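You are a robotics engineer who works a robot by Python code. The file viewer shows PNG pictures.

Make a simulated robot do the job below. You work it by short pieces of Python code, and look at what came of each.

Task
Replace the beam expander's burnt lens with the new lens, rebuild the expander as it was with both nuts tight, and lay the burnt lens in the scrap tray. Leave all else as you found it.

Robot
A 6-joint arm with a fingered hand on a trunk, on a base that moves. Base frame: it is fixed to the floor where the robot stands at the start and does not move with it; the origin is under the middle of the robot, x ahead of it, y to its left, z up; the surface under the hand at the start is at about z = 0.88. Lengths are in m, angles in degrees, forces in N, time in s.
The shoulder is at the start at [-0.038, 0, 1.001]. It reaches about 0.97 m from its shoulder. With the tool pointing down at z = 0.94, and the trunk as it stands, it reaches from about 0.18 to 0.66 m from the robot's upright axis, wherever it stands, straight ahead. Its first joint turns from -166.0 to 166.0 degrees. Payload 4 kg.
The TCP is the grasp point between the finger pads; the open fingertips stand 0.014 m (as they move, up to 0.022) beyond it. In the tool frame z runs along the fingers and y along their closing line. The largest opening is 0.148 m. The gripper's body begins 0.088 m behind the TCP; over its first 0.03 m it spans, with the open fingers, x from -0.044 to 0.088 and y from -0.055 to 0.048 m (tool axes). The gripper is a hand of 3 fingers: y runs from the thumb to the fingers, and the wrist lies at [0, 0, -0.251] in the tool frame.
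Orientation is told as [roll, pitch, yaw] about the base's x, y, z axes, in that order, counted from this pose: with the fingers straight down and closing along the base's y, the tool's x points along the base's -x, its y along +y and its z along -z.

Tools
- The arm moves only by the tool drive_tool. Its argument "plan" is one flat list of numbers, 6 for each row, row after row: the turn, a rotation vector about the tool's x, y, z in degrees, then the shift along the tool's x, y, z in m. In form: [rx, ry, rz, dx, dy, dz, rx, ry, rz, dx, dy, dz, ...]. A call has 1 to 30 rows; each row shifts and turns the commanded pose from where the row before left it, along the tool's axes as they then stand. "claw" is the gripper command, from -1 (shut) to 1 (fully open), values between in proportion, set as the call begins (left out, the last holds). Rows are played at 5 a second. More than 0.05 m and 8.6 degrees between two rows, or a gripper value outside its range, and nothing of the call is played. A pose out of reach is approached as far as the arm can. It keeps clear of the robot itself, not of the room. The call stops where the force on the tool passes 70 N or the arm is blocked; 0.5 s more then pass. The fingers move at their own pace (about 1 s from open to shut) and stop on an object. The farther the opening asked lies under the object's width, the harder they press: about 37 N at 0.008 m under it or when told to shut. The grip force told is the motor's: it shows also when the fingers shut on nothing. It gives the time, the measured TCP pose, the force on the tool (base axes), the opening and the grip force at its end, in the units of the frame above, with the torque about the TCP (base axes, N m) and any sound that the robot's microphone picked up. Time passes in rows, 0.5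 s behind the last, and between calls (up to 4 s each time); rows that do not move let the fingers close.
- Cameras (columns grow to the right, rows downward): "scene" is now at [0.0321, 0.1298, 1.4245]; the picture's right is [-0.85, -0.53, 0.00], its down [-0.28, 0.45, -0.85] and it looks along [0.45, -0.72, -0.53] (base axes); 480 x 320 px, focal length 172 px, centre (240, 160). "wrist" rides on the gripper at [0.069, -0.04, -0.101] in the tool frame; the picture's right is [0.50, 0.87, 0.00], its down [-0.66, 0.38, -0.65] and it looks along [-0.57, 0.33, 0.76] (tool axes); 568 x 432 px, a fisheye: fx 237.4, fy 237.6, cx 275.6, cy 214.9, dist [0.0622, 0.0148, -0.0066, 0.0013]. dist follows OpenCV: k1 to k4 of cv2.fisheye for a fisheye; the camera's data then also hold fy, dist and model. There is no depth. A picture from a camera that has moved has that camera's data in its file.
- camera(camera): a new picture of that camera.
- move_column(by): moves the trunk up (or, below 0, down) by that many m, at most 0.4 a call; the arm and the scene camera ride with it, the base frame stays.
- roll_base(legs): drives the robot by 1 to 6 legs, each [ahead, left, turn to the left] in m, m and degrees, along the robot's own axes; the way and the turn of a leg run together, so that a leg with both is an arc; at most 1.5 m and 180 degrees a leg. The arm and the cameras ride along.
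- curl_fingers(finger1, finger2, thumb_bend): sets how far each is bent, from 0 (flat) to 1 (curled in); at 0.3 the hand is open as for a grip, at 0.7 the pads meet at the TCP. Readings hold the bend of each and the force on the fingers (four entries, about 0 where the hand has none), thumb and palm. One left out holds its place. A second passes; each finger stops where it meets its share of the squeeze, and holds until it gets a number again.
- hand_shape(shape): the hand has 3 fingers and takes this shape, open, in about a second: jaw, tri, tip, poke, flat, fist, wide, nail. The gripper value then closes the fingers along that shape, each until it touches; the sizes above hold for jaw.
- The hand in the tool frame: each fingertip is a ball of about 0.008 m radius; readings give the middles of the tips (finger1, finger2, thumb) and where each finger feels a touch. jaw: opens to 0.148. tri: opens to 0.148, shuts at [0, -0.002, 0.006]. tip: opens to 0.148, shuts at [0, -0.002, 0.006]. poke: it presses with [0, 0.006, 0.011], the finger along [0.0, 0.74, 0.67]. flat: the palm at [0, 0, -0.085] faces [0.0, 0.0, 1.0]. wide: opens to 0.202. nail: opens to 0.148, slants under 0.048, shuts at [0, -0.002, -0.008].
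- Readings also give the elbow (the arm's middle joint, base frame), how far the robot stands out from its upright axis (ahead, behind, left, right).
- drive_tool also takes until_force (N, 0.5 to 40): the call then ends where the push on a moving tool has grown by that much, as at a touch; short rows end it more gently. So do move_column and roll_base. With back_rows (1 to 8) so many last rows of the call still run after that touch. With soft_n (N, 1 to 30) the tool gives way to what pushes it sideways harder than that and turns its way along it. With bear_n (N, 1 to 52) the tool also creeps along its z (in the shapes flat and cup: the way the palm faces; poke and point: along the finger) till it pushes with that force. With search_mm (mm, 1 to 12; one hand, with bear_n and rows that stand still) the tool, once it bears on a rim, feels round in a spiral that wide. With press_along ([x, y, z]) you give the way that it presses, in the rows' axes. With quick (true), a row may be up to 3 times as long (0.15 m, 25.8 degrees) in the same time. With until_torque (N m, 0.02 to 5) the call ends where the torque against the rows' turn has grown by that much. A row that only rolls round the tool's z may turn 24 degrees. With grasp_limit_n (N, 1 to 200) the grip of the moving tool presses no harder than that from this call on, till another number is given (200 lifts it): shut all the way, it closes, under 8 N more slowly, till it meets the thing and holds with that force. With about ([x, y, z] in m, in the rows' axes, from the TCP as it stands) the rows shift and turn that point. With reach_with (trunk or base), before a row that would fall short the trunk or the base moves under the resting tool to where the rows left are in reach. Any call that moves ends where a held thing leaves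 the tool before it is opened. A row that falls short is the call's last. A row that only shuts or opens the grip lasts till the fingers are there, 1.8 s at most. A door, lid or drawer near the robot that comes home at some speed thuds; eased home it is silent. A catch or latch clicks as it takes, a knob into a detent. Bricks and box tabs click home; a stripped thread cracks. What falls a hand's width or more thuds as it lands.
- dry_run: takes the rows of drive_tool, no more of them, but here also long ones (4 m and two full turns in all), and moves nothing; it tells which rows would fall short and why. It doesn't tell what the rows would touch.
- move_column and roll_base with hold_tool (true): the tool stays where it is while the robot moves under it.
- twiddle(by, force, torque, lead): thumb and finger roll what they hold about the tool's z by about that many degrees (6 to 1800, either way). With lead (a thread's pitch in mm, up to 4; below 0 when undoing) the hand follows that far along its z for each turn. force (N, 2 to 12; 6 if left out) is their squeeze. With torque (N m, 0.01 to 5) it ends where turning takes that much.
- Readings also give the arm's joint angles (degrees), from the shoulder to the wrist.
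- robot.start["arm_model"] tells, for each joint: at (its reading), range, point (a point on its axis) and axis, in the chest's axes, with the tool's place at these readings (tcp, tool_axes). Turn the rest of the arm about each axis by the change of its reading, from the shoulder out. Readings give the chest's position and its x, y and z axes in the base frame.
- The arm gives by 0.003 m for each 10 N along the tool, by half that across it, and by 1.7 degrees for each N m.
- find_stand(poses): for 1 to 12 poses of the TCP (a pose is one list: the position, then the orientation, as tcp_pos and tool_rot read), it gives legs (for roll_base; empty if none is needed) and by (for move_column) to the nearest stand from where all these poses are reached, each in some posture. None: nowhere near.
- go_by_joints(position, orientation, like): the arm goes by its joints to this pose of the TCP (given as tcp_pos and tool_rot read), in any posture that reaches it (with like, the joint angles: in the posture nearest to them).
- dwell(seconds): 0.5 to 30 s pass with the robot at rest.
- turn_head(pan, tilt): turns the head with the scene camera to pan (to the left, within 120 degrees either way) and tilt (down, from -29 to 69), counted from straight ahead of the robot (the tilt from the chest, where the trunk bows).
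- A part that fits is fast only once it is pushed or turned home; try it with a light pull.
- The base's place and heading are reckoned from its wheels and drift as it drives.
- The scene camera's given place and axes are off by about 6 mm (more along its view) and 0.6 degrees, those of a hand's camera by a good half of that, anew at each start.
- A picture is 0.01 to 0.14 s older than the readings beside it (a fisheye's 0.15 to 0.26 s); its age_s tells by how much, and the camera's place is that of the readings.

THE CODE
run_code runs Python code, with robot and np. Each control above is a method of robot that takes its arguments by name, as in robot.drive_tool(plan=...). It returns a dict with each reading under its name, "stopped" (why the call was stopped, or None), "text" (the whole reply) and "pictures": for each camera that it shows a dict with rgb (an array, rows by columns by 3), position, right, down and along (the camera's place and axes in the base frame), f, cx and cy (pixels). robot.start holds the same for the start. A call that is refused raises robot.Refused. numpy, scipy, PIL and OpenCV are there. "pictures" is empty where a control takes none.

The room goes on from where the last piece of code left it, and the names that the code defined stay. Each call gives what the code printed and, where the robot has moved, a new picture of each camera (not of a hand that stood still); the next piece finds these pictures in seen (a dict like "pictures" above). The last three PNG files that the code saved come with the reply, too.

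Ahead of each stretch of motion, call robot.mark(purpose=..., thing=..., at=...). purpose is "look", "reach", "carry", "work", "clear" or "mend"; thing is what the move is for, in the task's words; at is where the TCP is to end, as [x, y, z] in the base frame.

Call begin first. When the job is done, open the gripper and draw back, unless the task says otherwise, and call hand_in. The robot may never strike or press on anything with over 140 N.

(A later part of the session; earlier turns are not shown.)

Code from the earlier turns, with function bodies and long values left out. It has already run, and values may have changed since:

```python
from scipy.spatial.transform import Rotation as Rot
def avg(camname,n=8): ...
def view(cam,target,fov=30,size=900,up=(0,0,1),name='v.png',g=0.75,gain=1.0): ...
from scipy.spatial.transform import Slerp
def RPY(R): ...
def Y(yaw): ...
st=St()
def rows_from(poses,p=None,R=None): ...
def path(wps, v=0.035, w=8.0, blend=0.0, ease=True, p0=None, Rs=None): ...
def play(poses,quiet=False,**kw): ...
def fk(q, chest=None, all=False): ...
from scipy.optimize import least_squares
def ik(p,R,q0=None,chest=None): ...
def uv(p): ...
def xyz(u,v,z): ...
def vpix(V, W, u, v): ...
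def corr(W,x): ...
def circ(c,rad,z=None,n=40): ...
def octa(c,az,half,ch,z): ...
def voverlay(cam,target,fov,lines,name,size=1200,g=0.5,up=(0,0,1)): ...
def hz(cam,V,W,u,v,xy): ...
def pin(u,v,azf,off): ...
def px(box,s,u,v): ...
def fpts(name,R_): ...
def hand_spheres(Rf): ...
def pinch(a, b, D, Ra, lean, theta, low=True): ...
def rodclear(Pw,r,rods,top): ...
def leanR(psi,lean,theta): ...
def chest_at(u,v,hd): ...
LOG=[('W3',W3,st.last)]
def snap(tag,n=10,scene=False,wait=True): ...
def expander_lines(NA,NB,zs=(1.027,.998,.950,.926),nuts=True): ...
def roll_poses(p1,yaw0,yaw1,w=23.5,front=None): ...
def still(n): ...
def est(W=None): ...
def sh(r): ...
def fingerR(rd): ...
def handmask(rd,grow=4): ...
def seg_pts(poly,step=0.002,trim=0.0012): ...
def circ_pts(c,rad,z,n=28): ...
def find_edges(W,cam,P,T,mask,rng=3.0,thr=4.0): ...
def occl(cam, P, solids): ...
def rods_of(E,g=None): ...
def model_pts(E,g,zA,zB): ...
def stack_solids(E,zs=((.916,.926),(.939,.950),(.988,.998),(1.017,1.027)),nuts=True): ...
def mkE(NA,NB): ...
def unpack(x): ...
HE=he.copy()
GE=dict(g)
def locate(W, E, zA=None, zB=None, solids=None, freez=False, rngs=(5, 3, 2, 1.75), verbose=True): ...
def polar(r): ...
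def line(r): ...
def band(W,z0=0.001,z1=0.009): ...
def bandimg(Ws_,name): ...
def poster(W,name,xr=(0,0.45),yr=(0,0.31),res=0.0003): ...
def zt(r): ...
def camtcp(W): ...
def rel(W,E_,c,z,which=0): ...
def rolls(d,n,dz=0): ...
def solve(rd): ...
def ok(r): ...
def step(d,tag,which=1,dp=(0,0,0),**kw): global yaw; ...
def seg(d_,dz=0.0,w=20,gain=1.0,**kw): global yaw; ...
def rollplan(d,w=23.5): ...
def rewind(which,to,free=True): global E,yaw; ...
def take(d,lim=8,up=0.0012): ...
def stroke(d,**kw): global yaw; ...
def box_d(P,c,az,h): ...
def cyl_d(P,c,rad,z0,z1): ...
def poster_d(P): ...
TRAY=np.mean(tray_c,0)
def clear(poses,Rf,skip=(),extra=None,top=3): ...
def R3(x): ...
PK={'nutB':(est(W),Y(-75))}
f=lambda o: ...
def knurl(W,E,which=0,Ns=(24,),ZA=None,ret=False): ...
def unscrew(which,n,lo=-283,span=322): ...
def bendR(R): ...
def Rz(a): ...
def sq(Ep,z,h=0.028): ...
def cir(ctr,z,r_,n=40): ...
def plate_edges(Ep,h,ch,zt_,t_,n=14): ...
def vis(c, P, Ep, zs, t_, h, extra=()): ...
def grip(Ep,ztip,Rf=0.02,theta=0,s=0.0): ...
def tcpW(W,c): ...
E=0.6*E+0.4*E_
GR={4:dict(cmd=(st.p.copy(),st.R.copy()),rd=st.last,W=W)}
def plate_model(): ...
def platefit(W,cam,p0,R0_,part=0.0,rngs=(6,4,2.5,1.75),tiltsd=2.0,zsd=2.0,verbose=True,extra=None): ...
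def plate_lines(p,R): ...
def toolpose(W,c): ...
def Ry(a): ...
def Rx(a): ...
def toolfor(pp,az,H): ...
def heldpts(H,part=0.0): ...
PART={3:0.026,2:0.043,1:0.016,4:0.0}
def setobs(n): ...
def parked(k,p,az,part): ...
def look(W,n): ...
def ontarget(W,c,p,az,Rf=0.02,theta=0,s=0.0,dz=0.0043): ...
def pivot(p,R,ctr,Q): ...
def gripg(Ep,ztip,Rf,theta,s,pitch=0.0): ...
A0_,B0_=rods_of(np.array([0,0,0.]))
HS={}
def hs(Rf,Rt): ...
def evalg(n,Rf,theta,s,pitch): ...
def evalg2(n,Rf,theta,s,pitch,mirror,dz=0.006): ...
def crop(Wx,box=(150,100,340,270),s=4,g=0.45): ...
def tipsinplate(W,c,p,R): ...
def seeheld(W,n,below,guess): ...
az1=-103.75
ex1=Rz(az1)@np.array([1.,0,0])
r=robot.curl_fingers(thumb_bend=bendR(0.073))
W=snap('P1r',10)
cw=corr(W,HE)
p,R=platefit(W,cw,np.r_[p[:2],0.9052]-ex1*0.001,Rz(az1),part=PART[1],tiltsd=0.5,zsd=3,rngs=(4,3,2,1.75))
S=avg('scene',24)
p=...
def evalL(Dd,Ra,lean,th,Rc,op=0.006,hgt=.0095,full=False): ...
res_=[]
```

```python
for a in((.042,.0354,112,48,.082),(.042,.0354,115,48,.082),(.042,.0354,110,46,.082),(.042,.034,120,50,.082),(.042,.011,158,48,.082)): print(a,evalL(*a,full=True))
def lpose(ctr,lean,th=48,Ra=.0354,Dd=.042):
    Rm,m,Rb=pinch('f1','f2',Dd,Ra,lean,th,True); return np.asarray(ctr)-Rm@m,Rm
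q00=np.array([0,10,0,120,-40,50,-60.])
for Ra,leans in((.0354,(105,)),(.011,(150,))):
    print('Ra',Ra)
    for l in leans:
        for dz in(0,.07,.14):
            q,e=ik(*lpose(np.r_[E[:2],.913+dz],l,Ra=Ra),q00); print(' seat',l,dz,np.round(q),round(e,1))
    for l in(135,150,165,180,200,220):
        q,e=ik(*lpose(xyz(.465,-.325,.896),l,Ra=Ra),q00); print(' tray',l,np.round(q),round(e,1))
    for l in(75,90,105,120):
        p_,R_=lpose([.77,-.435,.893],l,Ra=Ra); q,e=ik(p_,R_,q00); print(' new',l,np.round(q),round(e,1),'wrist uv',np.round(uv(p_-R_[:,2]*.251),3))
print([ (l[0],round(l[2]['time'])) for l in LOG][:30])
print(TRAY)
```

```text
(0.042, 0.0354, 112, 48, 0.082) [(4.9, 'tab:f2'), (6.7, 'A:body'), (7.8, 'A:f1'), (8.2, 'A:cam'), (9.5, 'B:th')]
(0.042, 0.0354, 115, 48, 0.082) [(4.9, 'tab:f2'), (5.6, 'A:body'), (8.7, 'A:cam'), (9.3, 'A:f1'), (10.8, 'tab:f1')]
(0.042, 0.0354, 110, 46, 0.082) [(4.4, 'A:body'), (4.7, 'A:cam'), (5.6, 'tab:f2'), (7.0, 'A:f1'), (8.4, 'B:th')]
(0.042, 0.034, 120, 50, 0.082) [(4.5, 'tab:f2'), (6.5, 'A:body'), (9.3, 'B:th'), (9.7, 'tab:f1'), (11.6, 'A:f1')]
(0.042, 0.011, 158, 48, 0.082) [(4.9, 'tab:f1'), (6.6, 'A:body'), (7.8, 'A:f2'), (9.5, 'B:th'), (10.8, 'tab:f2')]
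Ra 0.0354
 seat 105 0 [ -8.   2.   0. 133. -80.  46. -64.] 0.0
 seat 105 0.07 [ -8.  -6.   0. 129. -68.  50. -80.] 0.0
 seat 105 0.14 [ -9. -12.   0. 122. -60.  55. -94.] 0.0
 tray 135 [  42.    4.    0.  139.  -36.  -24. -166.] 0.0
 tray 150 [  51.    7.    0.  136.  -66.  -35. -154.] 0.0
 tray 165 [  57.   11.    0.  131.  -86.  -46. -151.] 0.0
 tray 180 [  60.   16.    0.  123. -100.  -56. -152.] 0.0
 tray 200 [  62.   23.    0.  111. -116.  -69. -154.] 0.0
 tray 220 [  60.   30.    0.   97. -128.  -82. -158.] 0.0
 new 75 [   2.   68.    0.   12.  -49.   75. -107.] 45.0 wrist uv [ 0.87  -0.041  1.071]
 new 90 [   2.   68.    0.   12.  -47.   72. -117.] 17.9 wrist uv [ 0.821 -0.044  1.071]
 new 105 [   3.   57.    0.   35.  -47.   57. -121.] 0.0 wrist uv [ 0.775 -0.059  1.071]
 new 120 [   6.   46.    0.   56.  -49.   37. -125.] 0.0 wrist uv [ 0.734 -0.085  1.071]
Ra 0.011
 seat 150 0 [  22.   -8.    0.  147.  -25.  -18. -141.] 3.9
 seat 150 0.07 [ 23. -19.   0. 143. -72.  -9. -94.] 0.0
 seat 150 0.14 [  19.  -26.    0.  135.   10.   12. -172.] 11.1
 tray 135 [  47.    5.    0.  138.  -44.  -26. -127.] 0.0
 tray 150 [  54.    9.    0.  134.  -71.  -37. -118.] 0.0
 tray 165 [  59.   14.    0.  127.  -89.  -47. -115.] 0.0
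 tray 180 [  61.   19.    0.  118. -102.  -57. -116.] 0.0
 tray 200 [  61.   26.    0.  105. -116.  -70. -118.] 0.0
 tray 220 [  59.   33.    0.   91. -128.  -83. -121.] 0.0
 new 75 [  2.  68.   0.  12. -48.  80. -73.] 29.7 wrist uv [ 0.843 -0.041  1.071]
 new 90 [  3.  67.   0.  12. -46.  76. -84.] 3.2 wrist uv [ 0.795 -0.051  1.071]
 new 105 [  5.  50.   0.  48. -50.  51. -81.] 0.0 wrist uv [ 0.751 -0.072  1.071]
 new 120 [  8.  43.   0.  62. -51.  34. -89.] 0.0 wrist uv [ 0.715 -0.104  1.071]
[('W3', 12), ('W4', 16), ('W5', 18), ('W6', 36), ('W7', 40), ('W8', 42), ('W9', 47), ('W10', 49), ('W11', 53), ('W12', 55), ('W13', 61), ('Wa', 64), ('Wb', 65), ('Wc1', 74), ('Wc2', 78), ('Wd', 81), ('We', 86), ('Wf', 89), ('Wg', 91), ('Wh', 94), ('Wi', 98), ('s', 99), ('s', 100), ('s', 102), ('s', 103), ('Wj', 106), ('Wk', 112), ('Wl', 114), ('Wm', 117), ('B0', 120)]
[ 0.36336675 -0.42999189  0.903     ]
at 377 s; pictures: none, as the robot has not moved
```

```python
for l in(90,95,100,105,110):
    for th in(48,):
        p_,R_=lpose(xyz(.465,-.325,.896),l,th); q,e=ik(p_,R_,np.array([20,0,0,130,-60,30,-60.])); print(' tray',l,np.round(q),round(e,1),end=' '); clear([(p_,R_)],dict(f1=.042,f2=.017,th=.082),top=4)
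LEAN=112+E[2]
pL,RL=lpose(np.r_[E[:2],.9034+.0095],LEAN); print(pL,RPY(RL))
hov=pL+[0,0,0.142]
mid=Slerp([0,1],Rot.from_matrix([st.R,RL])); print('angle',np.degrees(Rot.from_matrix(st.R.T@RL).magnitude()))
wps=[(st.p+ex1*0.003+[0,0,0.012]-st.R[:,2]*0.012,st.R),(st.p+[0,0.01,0.09],mid(0.08).as_matrix()),(hov+[-0.035,-0.07,0.02],mid(0.8).as_matrix()),(hov,RL)]
ps=path(wps,v=0.03,w=7,blend=0.8); print(len(ps)); setobs(0)
clear(ps[1:],dict(f1=.008,f2=.008,th=.077),top=7)
q=None
for p_,R_ in ps[::2]+ps[-1:]:
    q,e=ik(p_,R_,q); print(np.round(q),round(e,1),np.round(p_,3))
r=robot.dry_run(plan=rows_from(ps)); print(r['text'])
```

```text
tray 90 [ 20.   9.   0. 127. -86.  34. -65.] 0.0 clearance: [('tray', -18.7, 0, 'f2'), ('table', 1.7, 0, 'f2'), ('rodA', 13.0, 0, 'wrist'), ('nuts', 28.4, 0, 'f2')]
 tray 95 [ 22.   8.   0. 129. -94.  31. -62.] 0.0 clearance: [('tray', -18.7, 0, 'f2'), ('table', 1.7, 0, 'f2'), ('rodA', 25.1, 0, 'wrist'), ('nuts', 31.5, 0, 'f2')]
 tray 100 [  23.    6.    0.  132. -103.   27.  -58.] 0.0 clearance: [('tray', -18.7, 0, 'f2'), ('table', 1.7, 0, 'f2'), ('nuts', 33.9, 0, 'f2'), ('base', 34.5, 0, 'body')]
 tray 105 [  25.    5.    0.  134. -114.   24.  -52.] 0.0 clearance: [('tray', -18.7, 0, 'f2'), ('table', 1.7, 0, 'f2'), ('base', 34.5, 0, 'f2'), ('nuts', 35.8, 0, 'f2')]
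 tray 110 [  28.    4.    0.  135. -128.   21.  -44.] 0.0 clearance: [('tray', -18.7, 0, 'f2'), ('table', 1.7, 0, 'f2'), ('base', 33.7, 0, 'f2'), ('nuts', 37.2, 0, 'f2')]
[ 0.4554066  -0.25751996  0.92288587] [-46.74259688  12.46235255  25.88707755]
angle 125.2934630502117
21
clearance: [('rodB', 17.2, 18, 'f2'), ('rodA', 25.6, 19, 'f1'), ('P1', 26.8, 0, 'f2'), ('P4', 43.7, 0, 'f2'), ('P2', 49.2, 0, 'f1'), ('tray', 49.6, 0, 'th'), ('table', 50.5, 0, 'f2')]
[ 74.  24.   0. 103.  62.  56. -24.] 0.0 [ 0.246 -0.566  0.922]
[ 76.  18.   0. 103.  61.  59. -14.] 0.0 [ 0.248 -0.559  0.979]
[ 74.  11.   0. 110.  66.  55.  -4.] 0.0 [ 0.268 -0.533  1.007]
[ 70.   2.   0. 120.  73.  48.   5.] 0.0 [ 0.293 -0.498  1.02 ]
[ 64.  -6.   0. 127.  79.  38.  18.] 0.0 [ 0.319 -0.463  1.033]
[ 54. -13.   0. 132.  81.  26.  35.] 0.0 [ 0.345 -0.429  1.047]
[ 41. -19.   0. 134.  62.  10.  73.] 0.0 [ 0.371 -0.394  1.06 ]
[ 25. -22.   0. 133. 132. -14.  22.] 0.0 [ 0.397 -0.359  1.073]
[ 10. -21.   0. 129. 120. -32.  53.] 0.0 [ 0.421 -0.324  1.082]
[ -2. -16.   0. 125. 118. -47.  74.] 0.0 [ 0.441 -0.286  1.073]
[ -9. -12.   0. 122. 121. -56.  86.] 0.0 [ 0.455 -0.258  1.065]
[ -9. -12.   0. 122. 121. -56.  86.] 0.0 [ 0.455 -0.258  1.065]
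would fall short: row 12, 13, 14, 15, 16, 17, 18, 19, 20, 21 (row 12: the arm would meet the robot's body; short by 0.01 m and 3.0 degrees; another posture of the arm reaches the last pose; with reach_with the robot looks for a place from which the rows are in reach)
fingertips at the last pose, as now bent (base frame): [[0.449, -0.263, 1.059], [0.462, -0.257, 1.056], [0.491, -0.304, 1.115]]
at 377 s; pictures: scene, wrist
```

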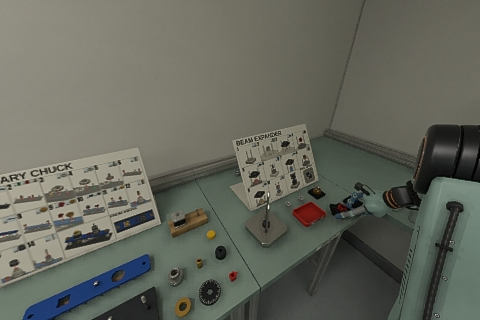

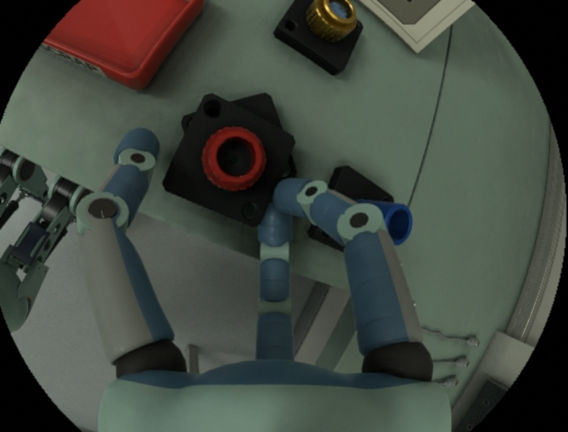

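```python
def jpath(qa,qb,n=12,bump=0.0):
    out=[]
    for s_ in np.linspace(0,1,n+1)[1:]:
        P,R_=fk(qa+(qb-qa)*s_,None); out.append((P+[0,0,bump*np.sin(np.pi*s_)],R_))
    return out
p1=(st.p+ex1*0.003+[0,0,0.012]-st.R[:,2]*0.012,st.R); p2=(st.p+[0,0.01,0.10],st.R)
qa,e=ik(*p2); qb,e=ik(hov,RL,np.array([-9,-12,0,122,-60,55,-94.]))
jp=jpath(qa,qb,10); print(np.round([p_ for p_,R_ in jp],3))
wps=[p1,p2]+jp[:-1]+[(hov,RL)]
ps=path(wps,v=0.035,w=7.5,blend=0.8); print(len(ps))
clear(ps[1:],dict(f1=.008,f2=.008,th=.077),top=7)
r=robot.dry_run(plan=rows_from(ps[:30])); print(r['text'])
```

```text
[[ 0.287 -0.501  0.983]
 [ 0.31  -0.45   0.966]
 [ 0.322 -0.408  0.957]
 [ 0.329 -0.375  0.955]
 [ 0.337 -0.351  0.959]
 [ 0.348 -0.334  0.97 ]
 [ 0.365 -0.32   0.987]
 [ 0.39  -0.306  1.009]
 [ 0.421 -0.286  1.035]
 [ 0.455 -0.258  1.065]]
36
clearance: [('rodB', 7.2, 27, 'f2'), ('rodA', 14.3, 30, 'f2'), ('P1', 31.5, 0, 'f2'), ('tray', 36.9, 14, 'f2'), ('P4', 50.7, 0, 'f2'), ('P2', 52.6, 0, 'f1'), ('table', 55.3, 11, 'th')]
every row is in reach
fingertips at the last pose, as now bent (base frame): [[0.392, -0.3, 1.007], [0.406, -0.303, 1.007], [0.388, -0.367, 1.053]]
at 377 s; pictures: scene, wrist
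```

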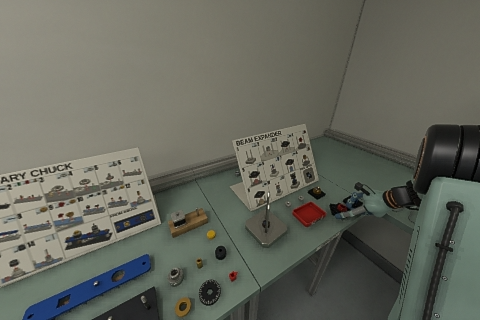

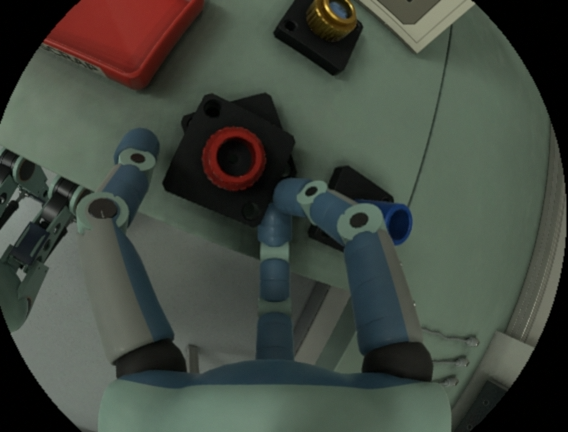

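```python
def decomp(R):
    u=-R[:,2]; axv=np.cross([0,0,1.],u); n=np.linalg.norm(axv); t=axv/max(n,1e-9)*np.arctan2(n,u[2])
    return t,RPY(Rot.from_rotvec(-t).as_matrix()@R)[2]
def tiltpath(Ra_,Rb_,s_,pull=0.0,dpsi=None):
    t0,a0=decomp(Ra_); t1,a1=decomp(Rb_); d=(a1-a0+180)%360-180 if dpsi is None else dpsi
    t=(t0+(t1-t0)*s_)*(1-pull*np.sin(np.pi*s_))
    return Rot.from_rotvec(t).as_matrix()@Y(a0+d*s_)
def jcheck(ps,q=None,show=3):
    Q=[]
    for p_,R_ in ps:
        q,e=ik(p_,R_,q); Q.append(np.r_[q,e])
    Q=np.array(Q); print('max joint step',np.round(np.abs(np.diff(Q[:,:7],axis=0)).max(0)),'min|j5|',round(np.abs(Q[:,5]).min()),'max err',round(Q[:,7].max(),1),'end',np.round(Q[-1,:7]),'max j3',round(Q[:,3].max())); return Q
def drylong(ps):
    k=max(1,int(np.ceil(len(ps)/30))); sub=ps[k-1::k]
    if (len(ps)-k)%k: sub=sub[:29]+[ps[-1]]
    r=robot.dry_run(plan=rows_from(sub)); print(r['text'].split('\n')[0]); return r
print(decomp(st.R),decomp(RL))
P2_=st.p+[0.005,0.015,0.09]; P3_=hov+[-0.04,-0.08,0.02]
for pull in(0.4,0.6):
    wps=[p1,(P2_,tiltpath(st.R,RL,0.08,pull))]+[(P2_+(P3_-P2_)*(s_-0.08)/0.72+[0,0,0.015*np.sin(np.pi*(s_-.08)/.72)],tiltpath(st.R,RL,s_,pull)) for s_ in np.linspace(.2,.8,6)]+[((P3_+hov)/2,tiltpath(st.R,RL,.9,pull)),(hov,RL)]
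    ps=path(wps,v=0.035,w=7.5,blend=0.8); print(pull,len(ps)); clear(ps[1:],dict(f1=.008,f2=.008,th=.077),top=5); jcheck(ps); drylong(ps)
```

```text
(array([-0.17186311, -0.64091157,  0.        ]), np.float64(166.65235717549737)) (array([-0.81140584, -0.20846844,  0.        ]), np.float64(31.289935152521476))
0.4 21
clearance: [('rodB', 17.1, 18, 'f2'), ('rodA', 25.6, 19, 'f1'), ('P1', 28.7, 0, 'f2'), ('P4', 49.4, 0, 'f2'), ('tray', 52.2, 0, 'th')]
max joint step [ 5.  4.  0.  6.  7.  9. 16.] min|j5| 12 max err 94.6 end [ 22. -24.   0. 134.  18.  12. 172.] max j3 134
would fall short: row 16, 17, 18, 19, 20, 21 (row 16: joint 6 at its end (1 is at the shoulder); short by 0.008 m and 3.0 degrees; another posture of the arm reaches the last pose; with reach_with the robot looks for a place from which the rows are in reach)
0.6 22
clearance: [('rodB', 17.4, 19, 'f2'), ('rodA', 25.6, 20, 'f1'), ('P1', 28.6, 0, 'f2'), ('P4', 49.1, 0, 'f2'), ('tray', 51.9, 0, 'th')]
max joint step [ 5.  4.  0.  6.  6. 10. 14.] min|j5| 12 max err 94.6 end [ 22. -24.   0. 134.  18.  12. 172.] max j3 134
would fall short: row 17, 18, 19, 20, 21, 22 (row 17: joint 6 at its end (1 is at the shoulder); short by 0.011 m and 4.0 degrees; another posture of the arm reaches the last pose; with reach_with the robot looks for a place from which the rows are in reach)
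at 377 s; pictures: scene, wrist
```

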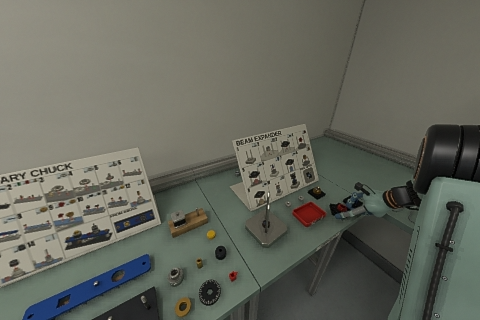

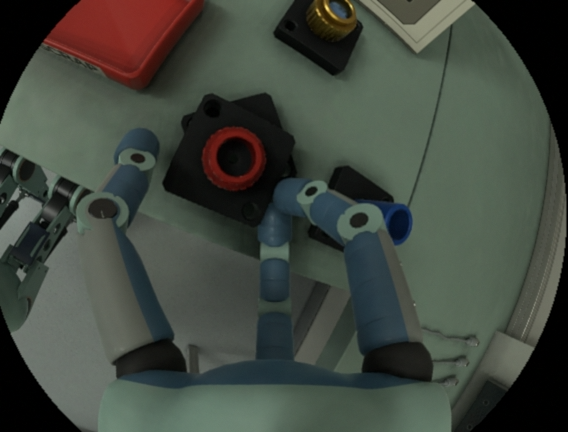

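```python
dpsi=360+31.29-166.65; pull=0.5
S_=np.linspace(.15,.85,8)
wps=[p1,(P2_,tiltpath(st.R,RL,0.06,pull,dpsi))]+[(P2_+(P3_-P2_)*(s_-0.06)/0.79+[0,0,0.01*np.sin(np.pi*(s_-.06)/.79)],tiltpath(st.R,RL,s_,pull,dpsi)) for s_ in S_]+[((P3_+hov)/2,tiltpath(st.R,RL,.925,pull,dpsi)),(hov,RL)]
ps=path(wps,v=0.035,w=8.3,blend=0.8); print(len(ps)); clear(ps[1:],dict(f1=.008,f2=.008,th=.077),top=5); Q=jcheck(ps); rr=drylong(ps)
```

```text
31
clearance: [('rodB', 17.5, 28, 'f2'), ('rodA', 25.6, 29, 'f1'), ('P1', 29.5, 0, 'f2'), ('P4', 50.0, 0, 'f2'), ('tray', 52.8, 0, 'th')]
max joint step [6. 4. 0. 2. 9. 4. 5.] min|j5| 44 max err 0.0 end [ -9. -12.   0. 122. -59.  56. -94.] max j3 122
every row is in reach
at 377 s; pictures: scene, wrist
```

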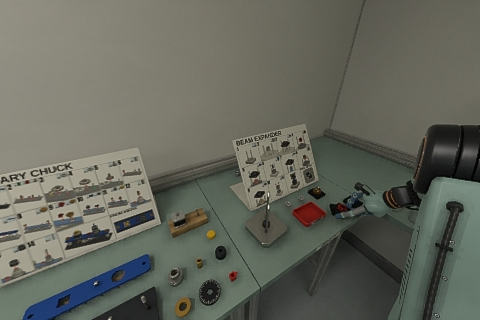

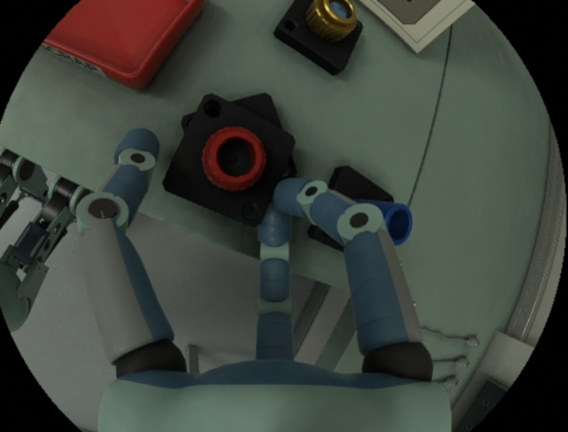

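```python
ps=path(wps,v=0.045,w=8.55,blend=0.8); print(len(ps))
if len(ps)>30: ps=ps[:-2]+ps[-1:]
rows=np.array(rows_from(ps)).reshape(-1,6); print(np.linalg.norm(rows[:,:3],axis=1).max(),np.linalg.norm(rows[:,3:],axis=1).max(),np.round(np.linalg.norm(rows[:5,3:],axis=1),3))
clear(ps,dict(f1=.008,f2=.008,th=.077),top=5)
robot.mark(purpose='reach',thing='burnt lens',at=list(pL))
r=play(ps)
r=robot.curl_fingers(finger1=bendR(0.0415),finger2=bendR(0.017),thumb_bend=bendR(0.080)); st.last=r; line(r)
W=snap('Lh',12); line(st.last)
E_,a,b,c=look(W,0); A_,B_=rods_of(E_)
voverlay(c,np.r_[E_[:2],.91],40,[(circ(E_,.0145,.9034),(0,255,255)),(circ(E_,.0145,.916),(255,255,0)),(circ(A_,.003,1.037),(0,255,0)),(circ(B_,.003,1.037),(0,255,0)),(octa(E_[:2],E_[2],GE['bh'],GE['bc'],GE['bz']),(255,0,255))],'a.png',size=1000,g=0.6,up=(1,0,0))
```

```text
30
8.401396794722647 0.039679611816950996 [0.021 0.04  0.03  0.015 0.013]
clearance: [('P1', 8.3, 0, 'f2'), ('rodB', 17.4, 28, 'f2'), ('P4', 24.5, 0, 'f2'), ('rodA', 25.6, 29, 'f1'), ('table', 28.7, 0, 'f2')]
time=383.9 | stopped=None | tcp_pos=[0.4589, -0.2591, 1.0611] | tool_rot=[-46.9, 12.3, 25.5] | force=[0.7, -0.4, 0.4] | torque=[0.01, 0.01, -0.01] | width=0.0672 | gripper_force=0.1 | bend=[0.7, 0.7, 0.36] | finger forces=[0.0, 0.0, 0.0, 0.1, 0.0, 0.1] | fingertips=[[0.0074, 0.0041, 0.0064], [-0.007, 0.0039, 0.0054], [0.0008, -0.0768, 0.0058]] | joint angles=[-8.4, -11.5, 0.0, 121.4, -59.7, 55.9, -93.3]
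   >> ["joints allow a turn about the tool's z of: [260.0, -70.0]"]
   cmd-meas mm [-3.5  1.6  3.8] deg [0.07 0.21 0.35]
t 385.2 None p [0.4588, -0.2591, 1.0614] rot [-46.7, 12.2, 25.5] F [0.23, -0.07, -0.27] T [0.02, 0.0, -0.04] ff [0.0, 0.0, 0.0] | R27.6 a-0 z4.2 R15.8 a+0 z5.8 R84.6 a+0 z4.7
t 385.7 None p [0.4588, -0.2591, 1.0614] rot [-46.7, 12.2, 25.5] F [-0.39, 0.01, -0.2] T [0.0, 0.0, 0.01] ff [0.0, 0.0, 0.0] | R39.3 a+1 z5.8 R15.8 a+0 z5.8 R84.6 a+0 z4.7
E [ 0.4412 -0.2604 -7.7718] dz,tilt [0.03 0.01 0.  ] zA,zB None None n 78
at 386 s; pictures: scene, wrist, a.png
```

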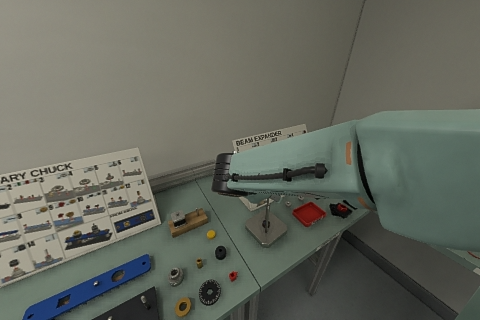

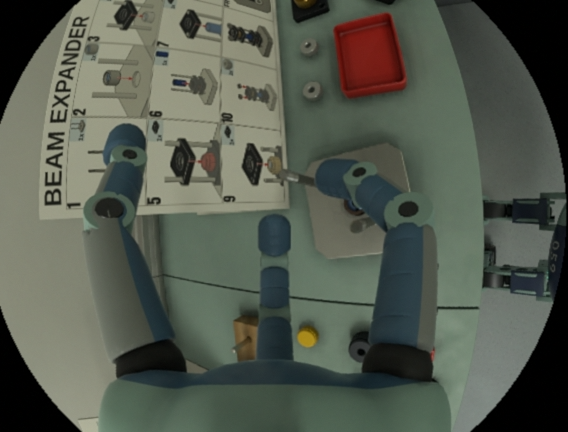

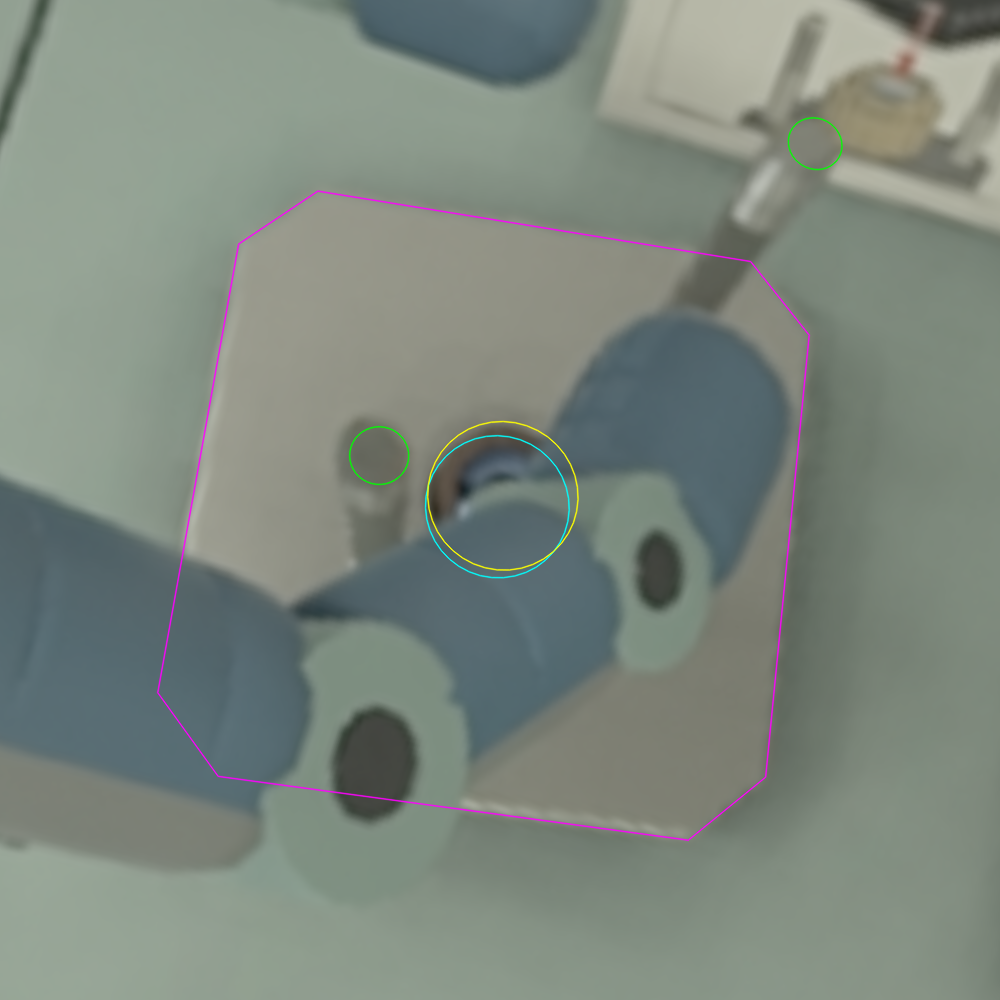

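```python
tgt=lpose(np.r_[E_[:2],.9034+.0095],LEAN)[0]; d=tgt-tcpW(W,c); print(np.round(d*1e3,1))
d1=d+[0,0,0.042]
r=play([(st.p+d1*[a,a,b],st.R) for a,b in((.5,.05),(.8,.18),(.8,.36),(.8,.54),(.8,.72),(.8,.9),(.8,1))],quiet=True); line(r)
W=snap('Lh2',12); line(st.last)
E_,a,b,c=look(W,0); A_,B_=rods_of(E_)
voverlay(c,np.r_[E_[:2],.91],36,[(circ(E_,.0145,.9034),(0,255,255)),(circ(E_,.0145,.916),(255,255,0)),(circ(A_,.003,1.037),(0,255,0)),(circ(B_,.003,1.037),(0,255,0)),(octa(E_[:2],E_[2],GE['bh'],GE['bc'],GE['bz']),(255,0,255))],'a.png',size=1000,g=0.6,up=(1,0,0))
d=lpose(np.r_[E_[:2],.9034+.0095],LEAN)[0]-tcpW(W,c); print(np.round(d*1e3,1))
```

```text
[-4.300e+00 -1.000e-01 -1.384e+02]
t 387.5 None p [0.4538, -0.2586, 0.968] rot [-46.7, 12.2, 25.5] F [0.6, 0.0, 0.0] T [0.0, 0.02, 0.0] ff [0.0, 0.1, 0.0] | R42.3 a-1 z6.4 R15.8 a+0 z5.8 R84.6 a+0 z4.7
t 388.0 None p [0.4538, -0.2587, 0.9681] rot [-46.7, 12.2, 25.5] F [0.27, -0.07, 0.26] T [-0.02, 0.0, 0.0] ff [0.1, 0.0, 0.0] | R42.3 a-1 z6.4 R15.8 a+0 z5.8 R84.6 a+0 z4.7
E [ 0.4417 -0.2613 -7.9586] dz,tilt [-0.72  0.01  0.02] zA,zB None None n 66
[  0.3   0.4 -44.6]
at 388 s; pictures: scene, wrist, a.png
```

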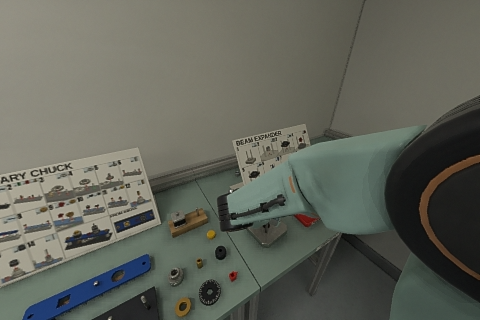

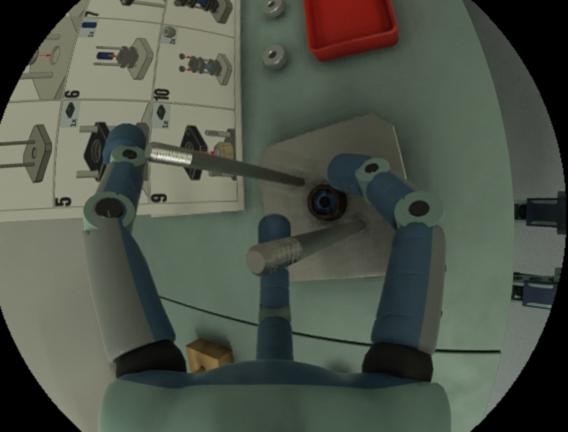

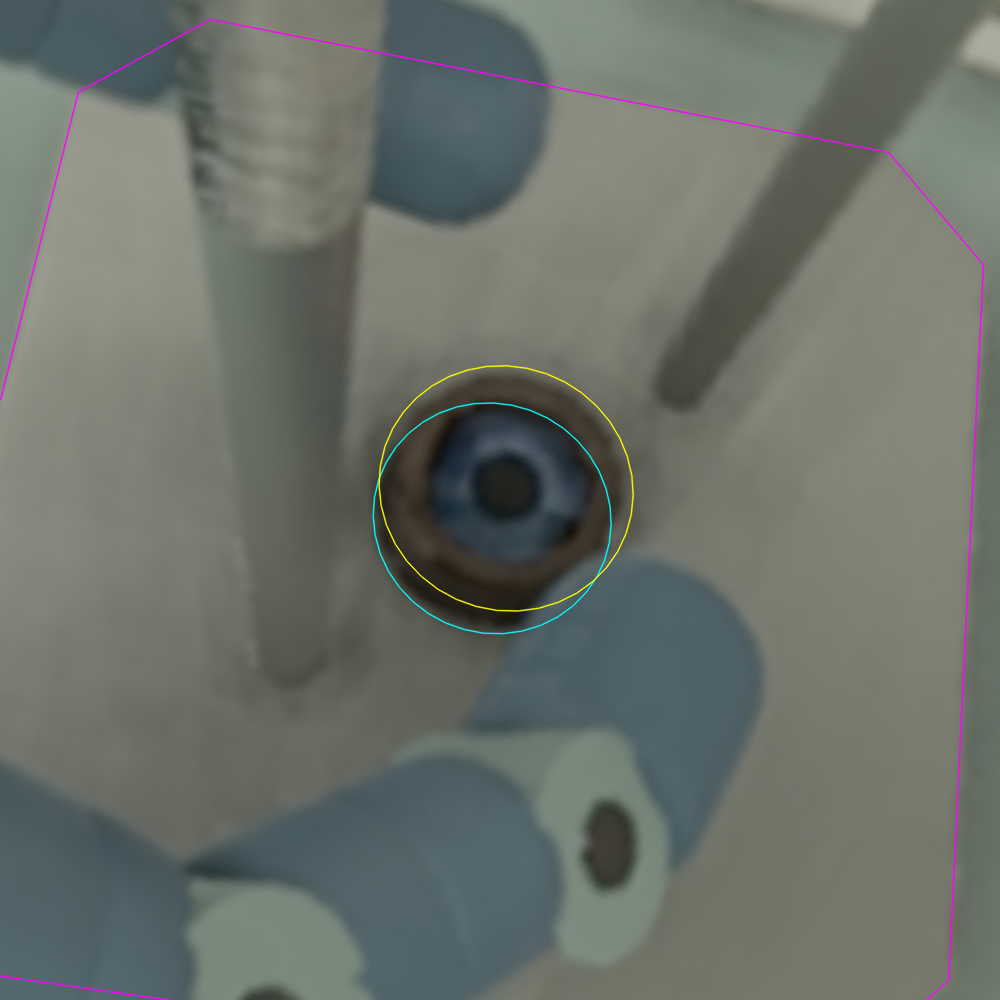

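```python
r=play([(st.p+d*[1,1,b],st.R) for b in(.1,.35,.6,.8,.92,1)],quiet=True,until_force=3.5); line(r); print(r['finger forces'])
W=snap('Lg',12); line(st.last)
E_,a,b,c=look(W,0); A_,B_=rods_of(E_); a_,b_=toolpose(W,c)
t=np.array(W['rd']['fingertips'])@b_.T+a_; print('tips rel. seat (E frame, mm)',np.round((t-np.r_[E_[:2],.9034])@Rz(E_[2])*1e3,1).tolist())
print('rod tops in tool',[np.round(b_.T@(np.r_[x,1.037]-a_),4) for x in rods_of(E_)])
d=lpose(np.r_[E_[:2],.9034+.0095],LEAN)[0]-tcpW(W,c); print(np.round(d*1e3,1))
voverlay(c,np.r_[E_[:2],.91],36,[(circ(E_,.014,.9034),(0,255,255)),(circ(E_,.014,.916),(255,255,0)),(circ(E_,.012,.920),(255,0,0))],'a.png',size=1000,g=0.5,up=(1,0,0))
```

```text
t 390.7 stopped in row 6: the force on the tool changed by as much as was asked; the commanded pose now lies on the row's line, as far along as the tool got p [0.4548, -0.2571, 0.925] rot [-46.8, 12.2, 25.4] F [0.6, -0.8, 5.5] T [0.0, -0.03, 0.01] ff [0.2, 4.9, 0.1] | R42.3 a-1 z6.4 R15.8 a+0 z5.8 R84.6 a+0 z4.7
[0.2, 4.9, 0.1, 0.1, 0.1, 0.0]
t 391.2 None p [0.4548, -0.2574, 0.9253] rot [-46.8, 12.1, 25.4] F [0.4, -2.24, 5.64] T [-0.01, -0.07, 0.0] ff [0.0, 5.4, 0.0] | R40.1 a-0 z5.7 R16.9 a-3 z5.8 R84.6 a+0 z4.7
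E [ 0.4422 -0.2591 -7.7726] dz,tilt [ 0.63 -0.   -0.01] zA,zB None None n 66
tips rel. seat (E frame, mm) [[-25.0, -7.4, 11.0], [20.5, 13.6, 8.4], [55.6, -39.0, 79.1]]
rod tops in tool [array([ 0.0419, -0.0559, -0.0945]), array([ 0.0302, -0.0972, -0.0541])]
[ 0.8 -1.4 -2.3]
at 391 s; pictures: scene, wrist, a.png
```

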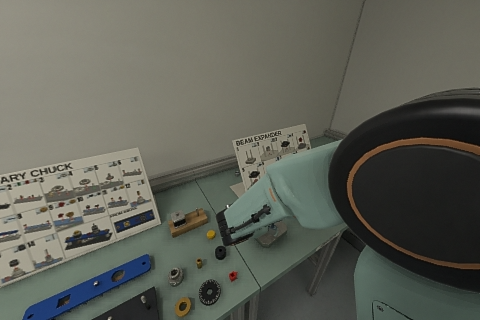

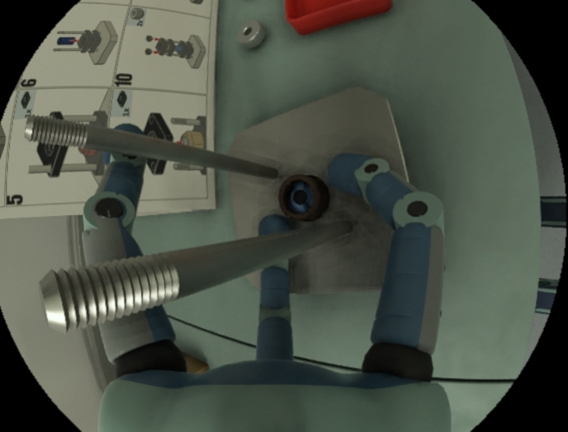

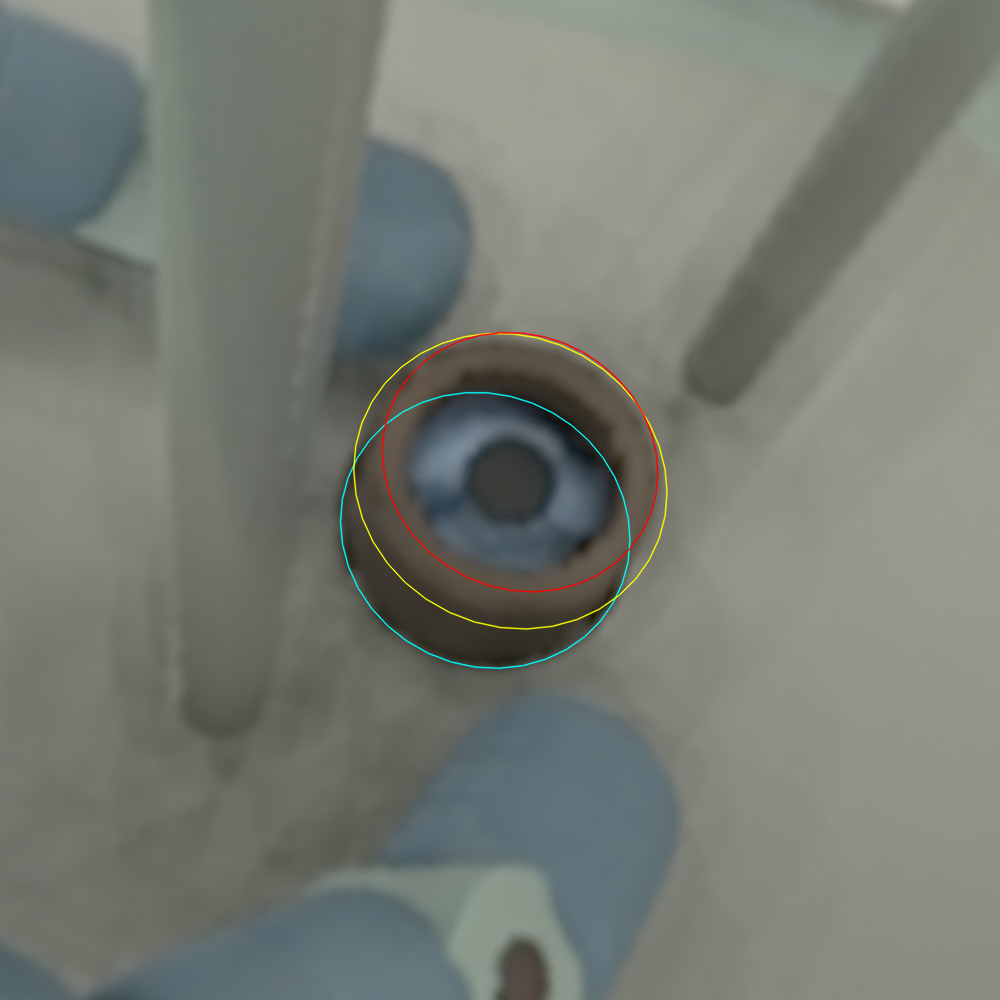

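```python
def pinchsolve(R,D=0.0384):
    # finger radii that put both tips level and D apart for this tool rotation
    def res(x):
        a,b=R@fpts('f1',x[0])[3],R@fpts('f2',x[1])[3]; return [(a[2]-b[2])*1e3,(np.linalg.norm(a-b)-D)*1e3]
    x=least_squares(res,[.033,.011]).x; return x,(fpts('f1',x[0])[3]+fpts('f2',x[1])[3])/2
x_,m_=pinchsolve(b_); print(x_,m_)
want=np.r_[E_[:2],0]-(a_+b_@m_); print('pinch height over base',(a_+b_@m_)[2]-.9034,'shift',np.round(want[:2]*1e3,1))
print('cmd-meas',st.p-np.array(st.last['tcp_pos']))
dd=np.r_[want[:2],0.0008]
st.R=RL.copy() if False else st.R
r=play([(st.p+dd*.6,st.R),(st.p+dd,st.R)],quiet=True); line(r)
W=snap('Lg2',10); line(st.last)
E_,a,b,c=look(W,0); a_,b_=toolpose(W,c)
x_,m_=pinchsolve(b_); want=np.r_[E_[:2],0]-(a_+b_@m_); print(x_,'pinch height over base',(a_+b_@m_)[2]-.9034,'shift',np.round(want[:2]*1e3,1))
```

```text
[0.03208685 0.01045913] [0.00936508 0.0106365  0.006     ]
pinch height over base 0.012126885228431084 shift [-0.7 -1.4]
cmd-meas [ 0.      0.0003 -0.0003]
t 392.1 None p [0.4531, -0.2576, 0.9264] rot [-46.8, 12.1, 25.5] F [0.7, 0.9, 4.1] T [0.03, -0.05, 0.02] ff [0.1, 4.1, 0.0] | R42.0 a-0 z5.7 R17.9 a+0 z6.4 R84.6 a+0 z4.7
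t 392.6 None p [0.4523, -0.2588, 0.9266] rot [-46.8, 12.1, 25.5] F [0.53, 0.5, 2.61] T [0.03, -0.02, 0.02] ff [0.1, 1.6, 0.0] | R42.0 a-0 z5.7 R17.0 a-0 z6.7 R84.6 a+0 z4.7
E [ 0.4422 -0.2605 -8.0841] dz,tilt [ 0.28  0.   -0.02] zA,zB None None n 59
[0.03208393 0.01046324] pinch height over base 0.013136645897304233 shift [ 0.4 -0.7]
at 393 s; pictures: scene, wrist
```

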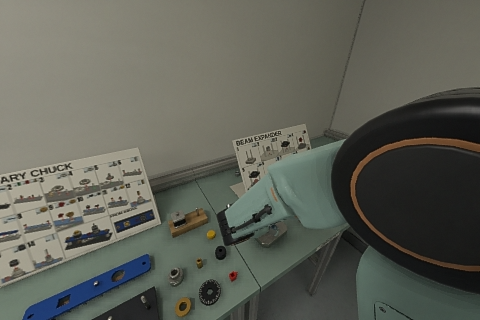

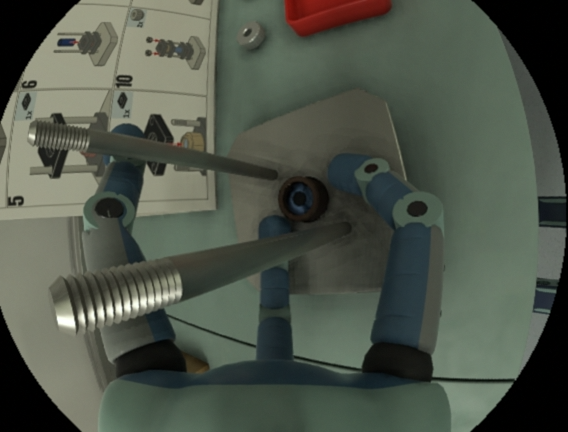

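```python
r=robot.curl_fingers(finger1=bendR(0.027),finger2=bendR(0.008)); st.last=r; line(r); print(r['bend'],r.get('touch'))
W=snap('Lc',10); line(st.last); print(st.last['touch'],st.last['finger forces'])
E_,a,b,c=look(W,0); a_,b_=toolpose(W,c)
def seatrel(W,c,E_):
    a_,b_=toolpose(W,c); F=lambda x: np.round((np.array(x)@b_.T+a_-np.r_[E_[:2],.9034])@Rz(E_[2])*1e3,1).tolist()
    print('tips',F(W['rd']['fingertips'][:2]),'touch',[F(x) for x in (W['rd'].get('touch') or []) if x])
seatrel(W,c,E_)
voverlay(c,np.r_[E_[:2],.91],36,[(circ(E_,.0127,.9034),(0,255,255)),(circ(E_,.0127,.920),(255,0,0))],'a.png',size=800,g=0.5,up=(1,0,0))
```

```text
t 393.9 None p [0.452, -0.259, 0.9262] rot [-46.7, 12.4, 25.4] F [0.02, 0.31, 0.54] T [-0.02, 0.02, 0.01] ff [6.7, 6.1, 0.0] | R31.1 a-0 z7.2 R9.0 a+11 z6.9 R84.6 a+0 z4.7
[0.58, 0.69, 0.32] [[0.0209, 0.0134, 0.0067], [-0.0033, 0.0036, 0.0081], None]
t 394.4 None p [0.4519, -0.259, 0.9263] rot [-46.9, 12.3, 25.5] F [-0.63, 0.65, 0.49] T [-0.02, 0.02, -0.03] ff [7.1, 6.2, 0.1] | R30.2 a+1 z7.7 R9.7 a+4 z6.6 R84.6 a+0 z4.7
[[0.0206, 0.013, 0.0077], [-0.0039, 0.0052, 0.0076], None] [7.1, 6.2, 0.1, 0.0, 0.1, 0.0]
E [ 0.4419 -0.2596 -8.0409] dz,tilt [0.02 0.01 0.01] zA,zB None None n 63
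tips [[-16.5, -7.3, 12.0], [17.1, 6.7, 13.2]] touch [[-10.9, -5.6, 12.5], [13.0, 3.9, 13.0]]
at 394 s; pictures: scene, wrist, a.png
```

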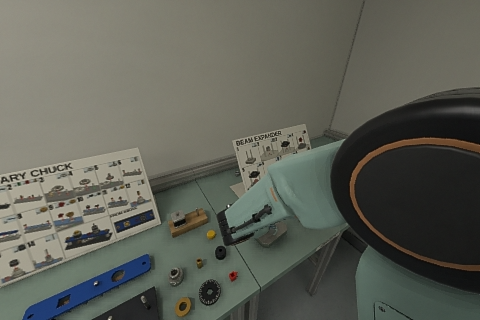

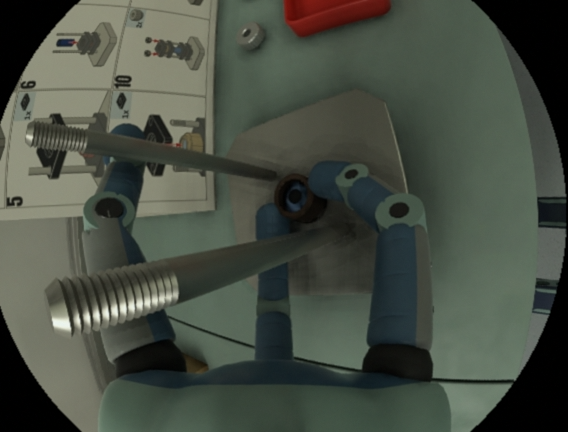

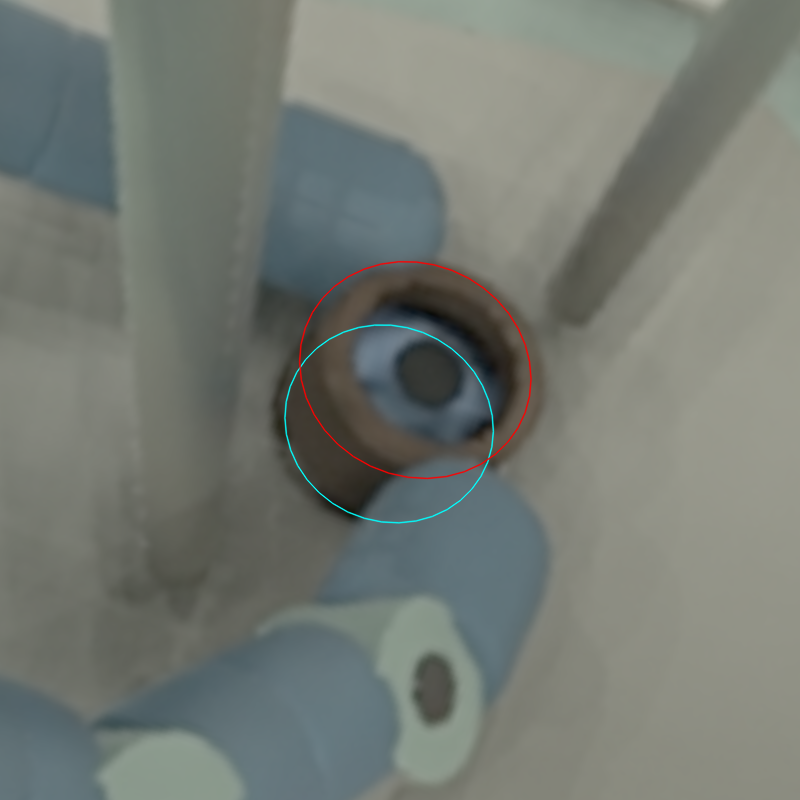

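```python
GR['L']=dict(cmd=(st.p.copy(),st.R.copy()),rd=st.last,W=W)
robot.mark(purpose='carry',thing='burnt lens',at=list(lpose(xyz(.465,-.33,.90),100)[0]))
r=play([(st.p+[0,0,z],st.R) for z in(0.002,0.006,0.012,0.025)],quiet=True,until_force=5); line(r)
W=snap('Ll',10); line(st.last); print(st.last['touch'])
E_,a,b,c=look(W,0); seatrel(W,c,E_)
voverlay(c,np.r_[E_[:2],.925],40,[(circ(E_,.0127,.9034),(0,255,255)),(circ(E_,.0127,.945),(255,0,0)),(circ(E_,.0127,.925),(255,255,0))],'a.png',size=900,g=0.5,up=(1,0,0))
```

```text
t 396.0 None p [0.4533, -0.2588, 0.9519] rot [-46.7, 12.1, 25.4] F [0.3, -0.6, -1.1] T [0.0, -0.02, 0.01] ff [6.6, 6.5, 0.0] | R30.2 a+2 z7.0 R9.7 a+6 z7.9 R84.6 a+0 z4.7
t 396.5 None p [0.4534, -0.2589, 0.9518] rot [-46.7, 12.1, 25.4] F [-0.07, 0.2, -0.14] T [0.01, 0.03, -0.01] ff [6.6, 6.5, 0.0] | R30.2 a+2 z7.0 R9.7 a+6 z7.9 R84.6 a+0 z4.7
[[0.0204, 0.0141, 0.0075], [-0.0031, 0.0045, 0.0074], None]
E [ 0.4416 -0.2595 -8.22  ] dz,tilt [ 0.14 -0.   -0.01] zA,zB None None n 65
tips [[-15.5, -7.6, 37.9], [19.0, 4.8, 38.5]] touch [[-10.1, -5.9, 37.7], [13.9, 2.2, 39.7]]
at 396 s; pictures: scene, wrist, a.png
```

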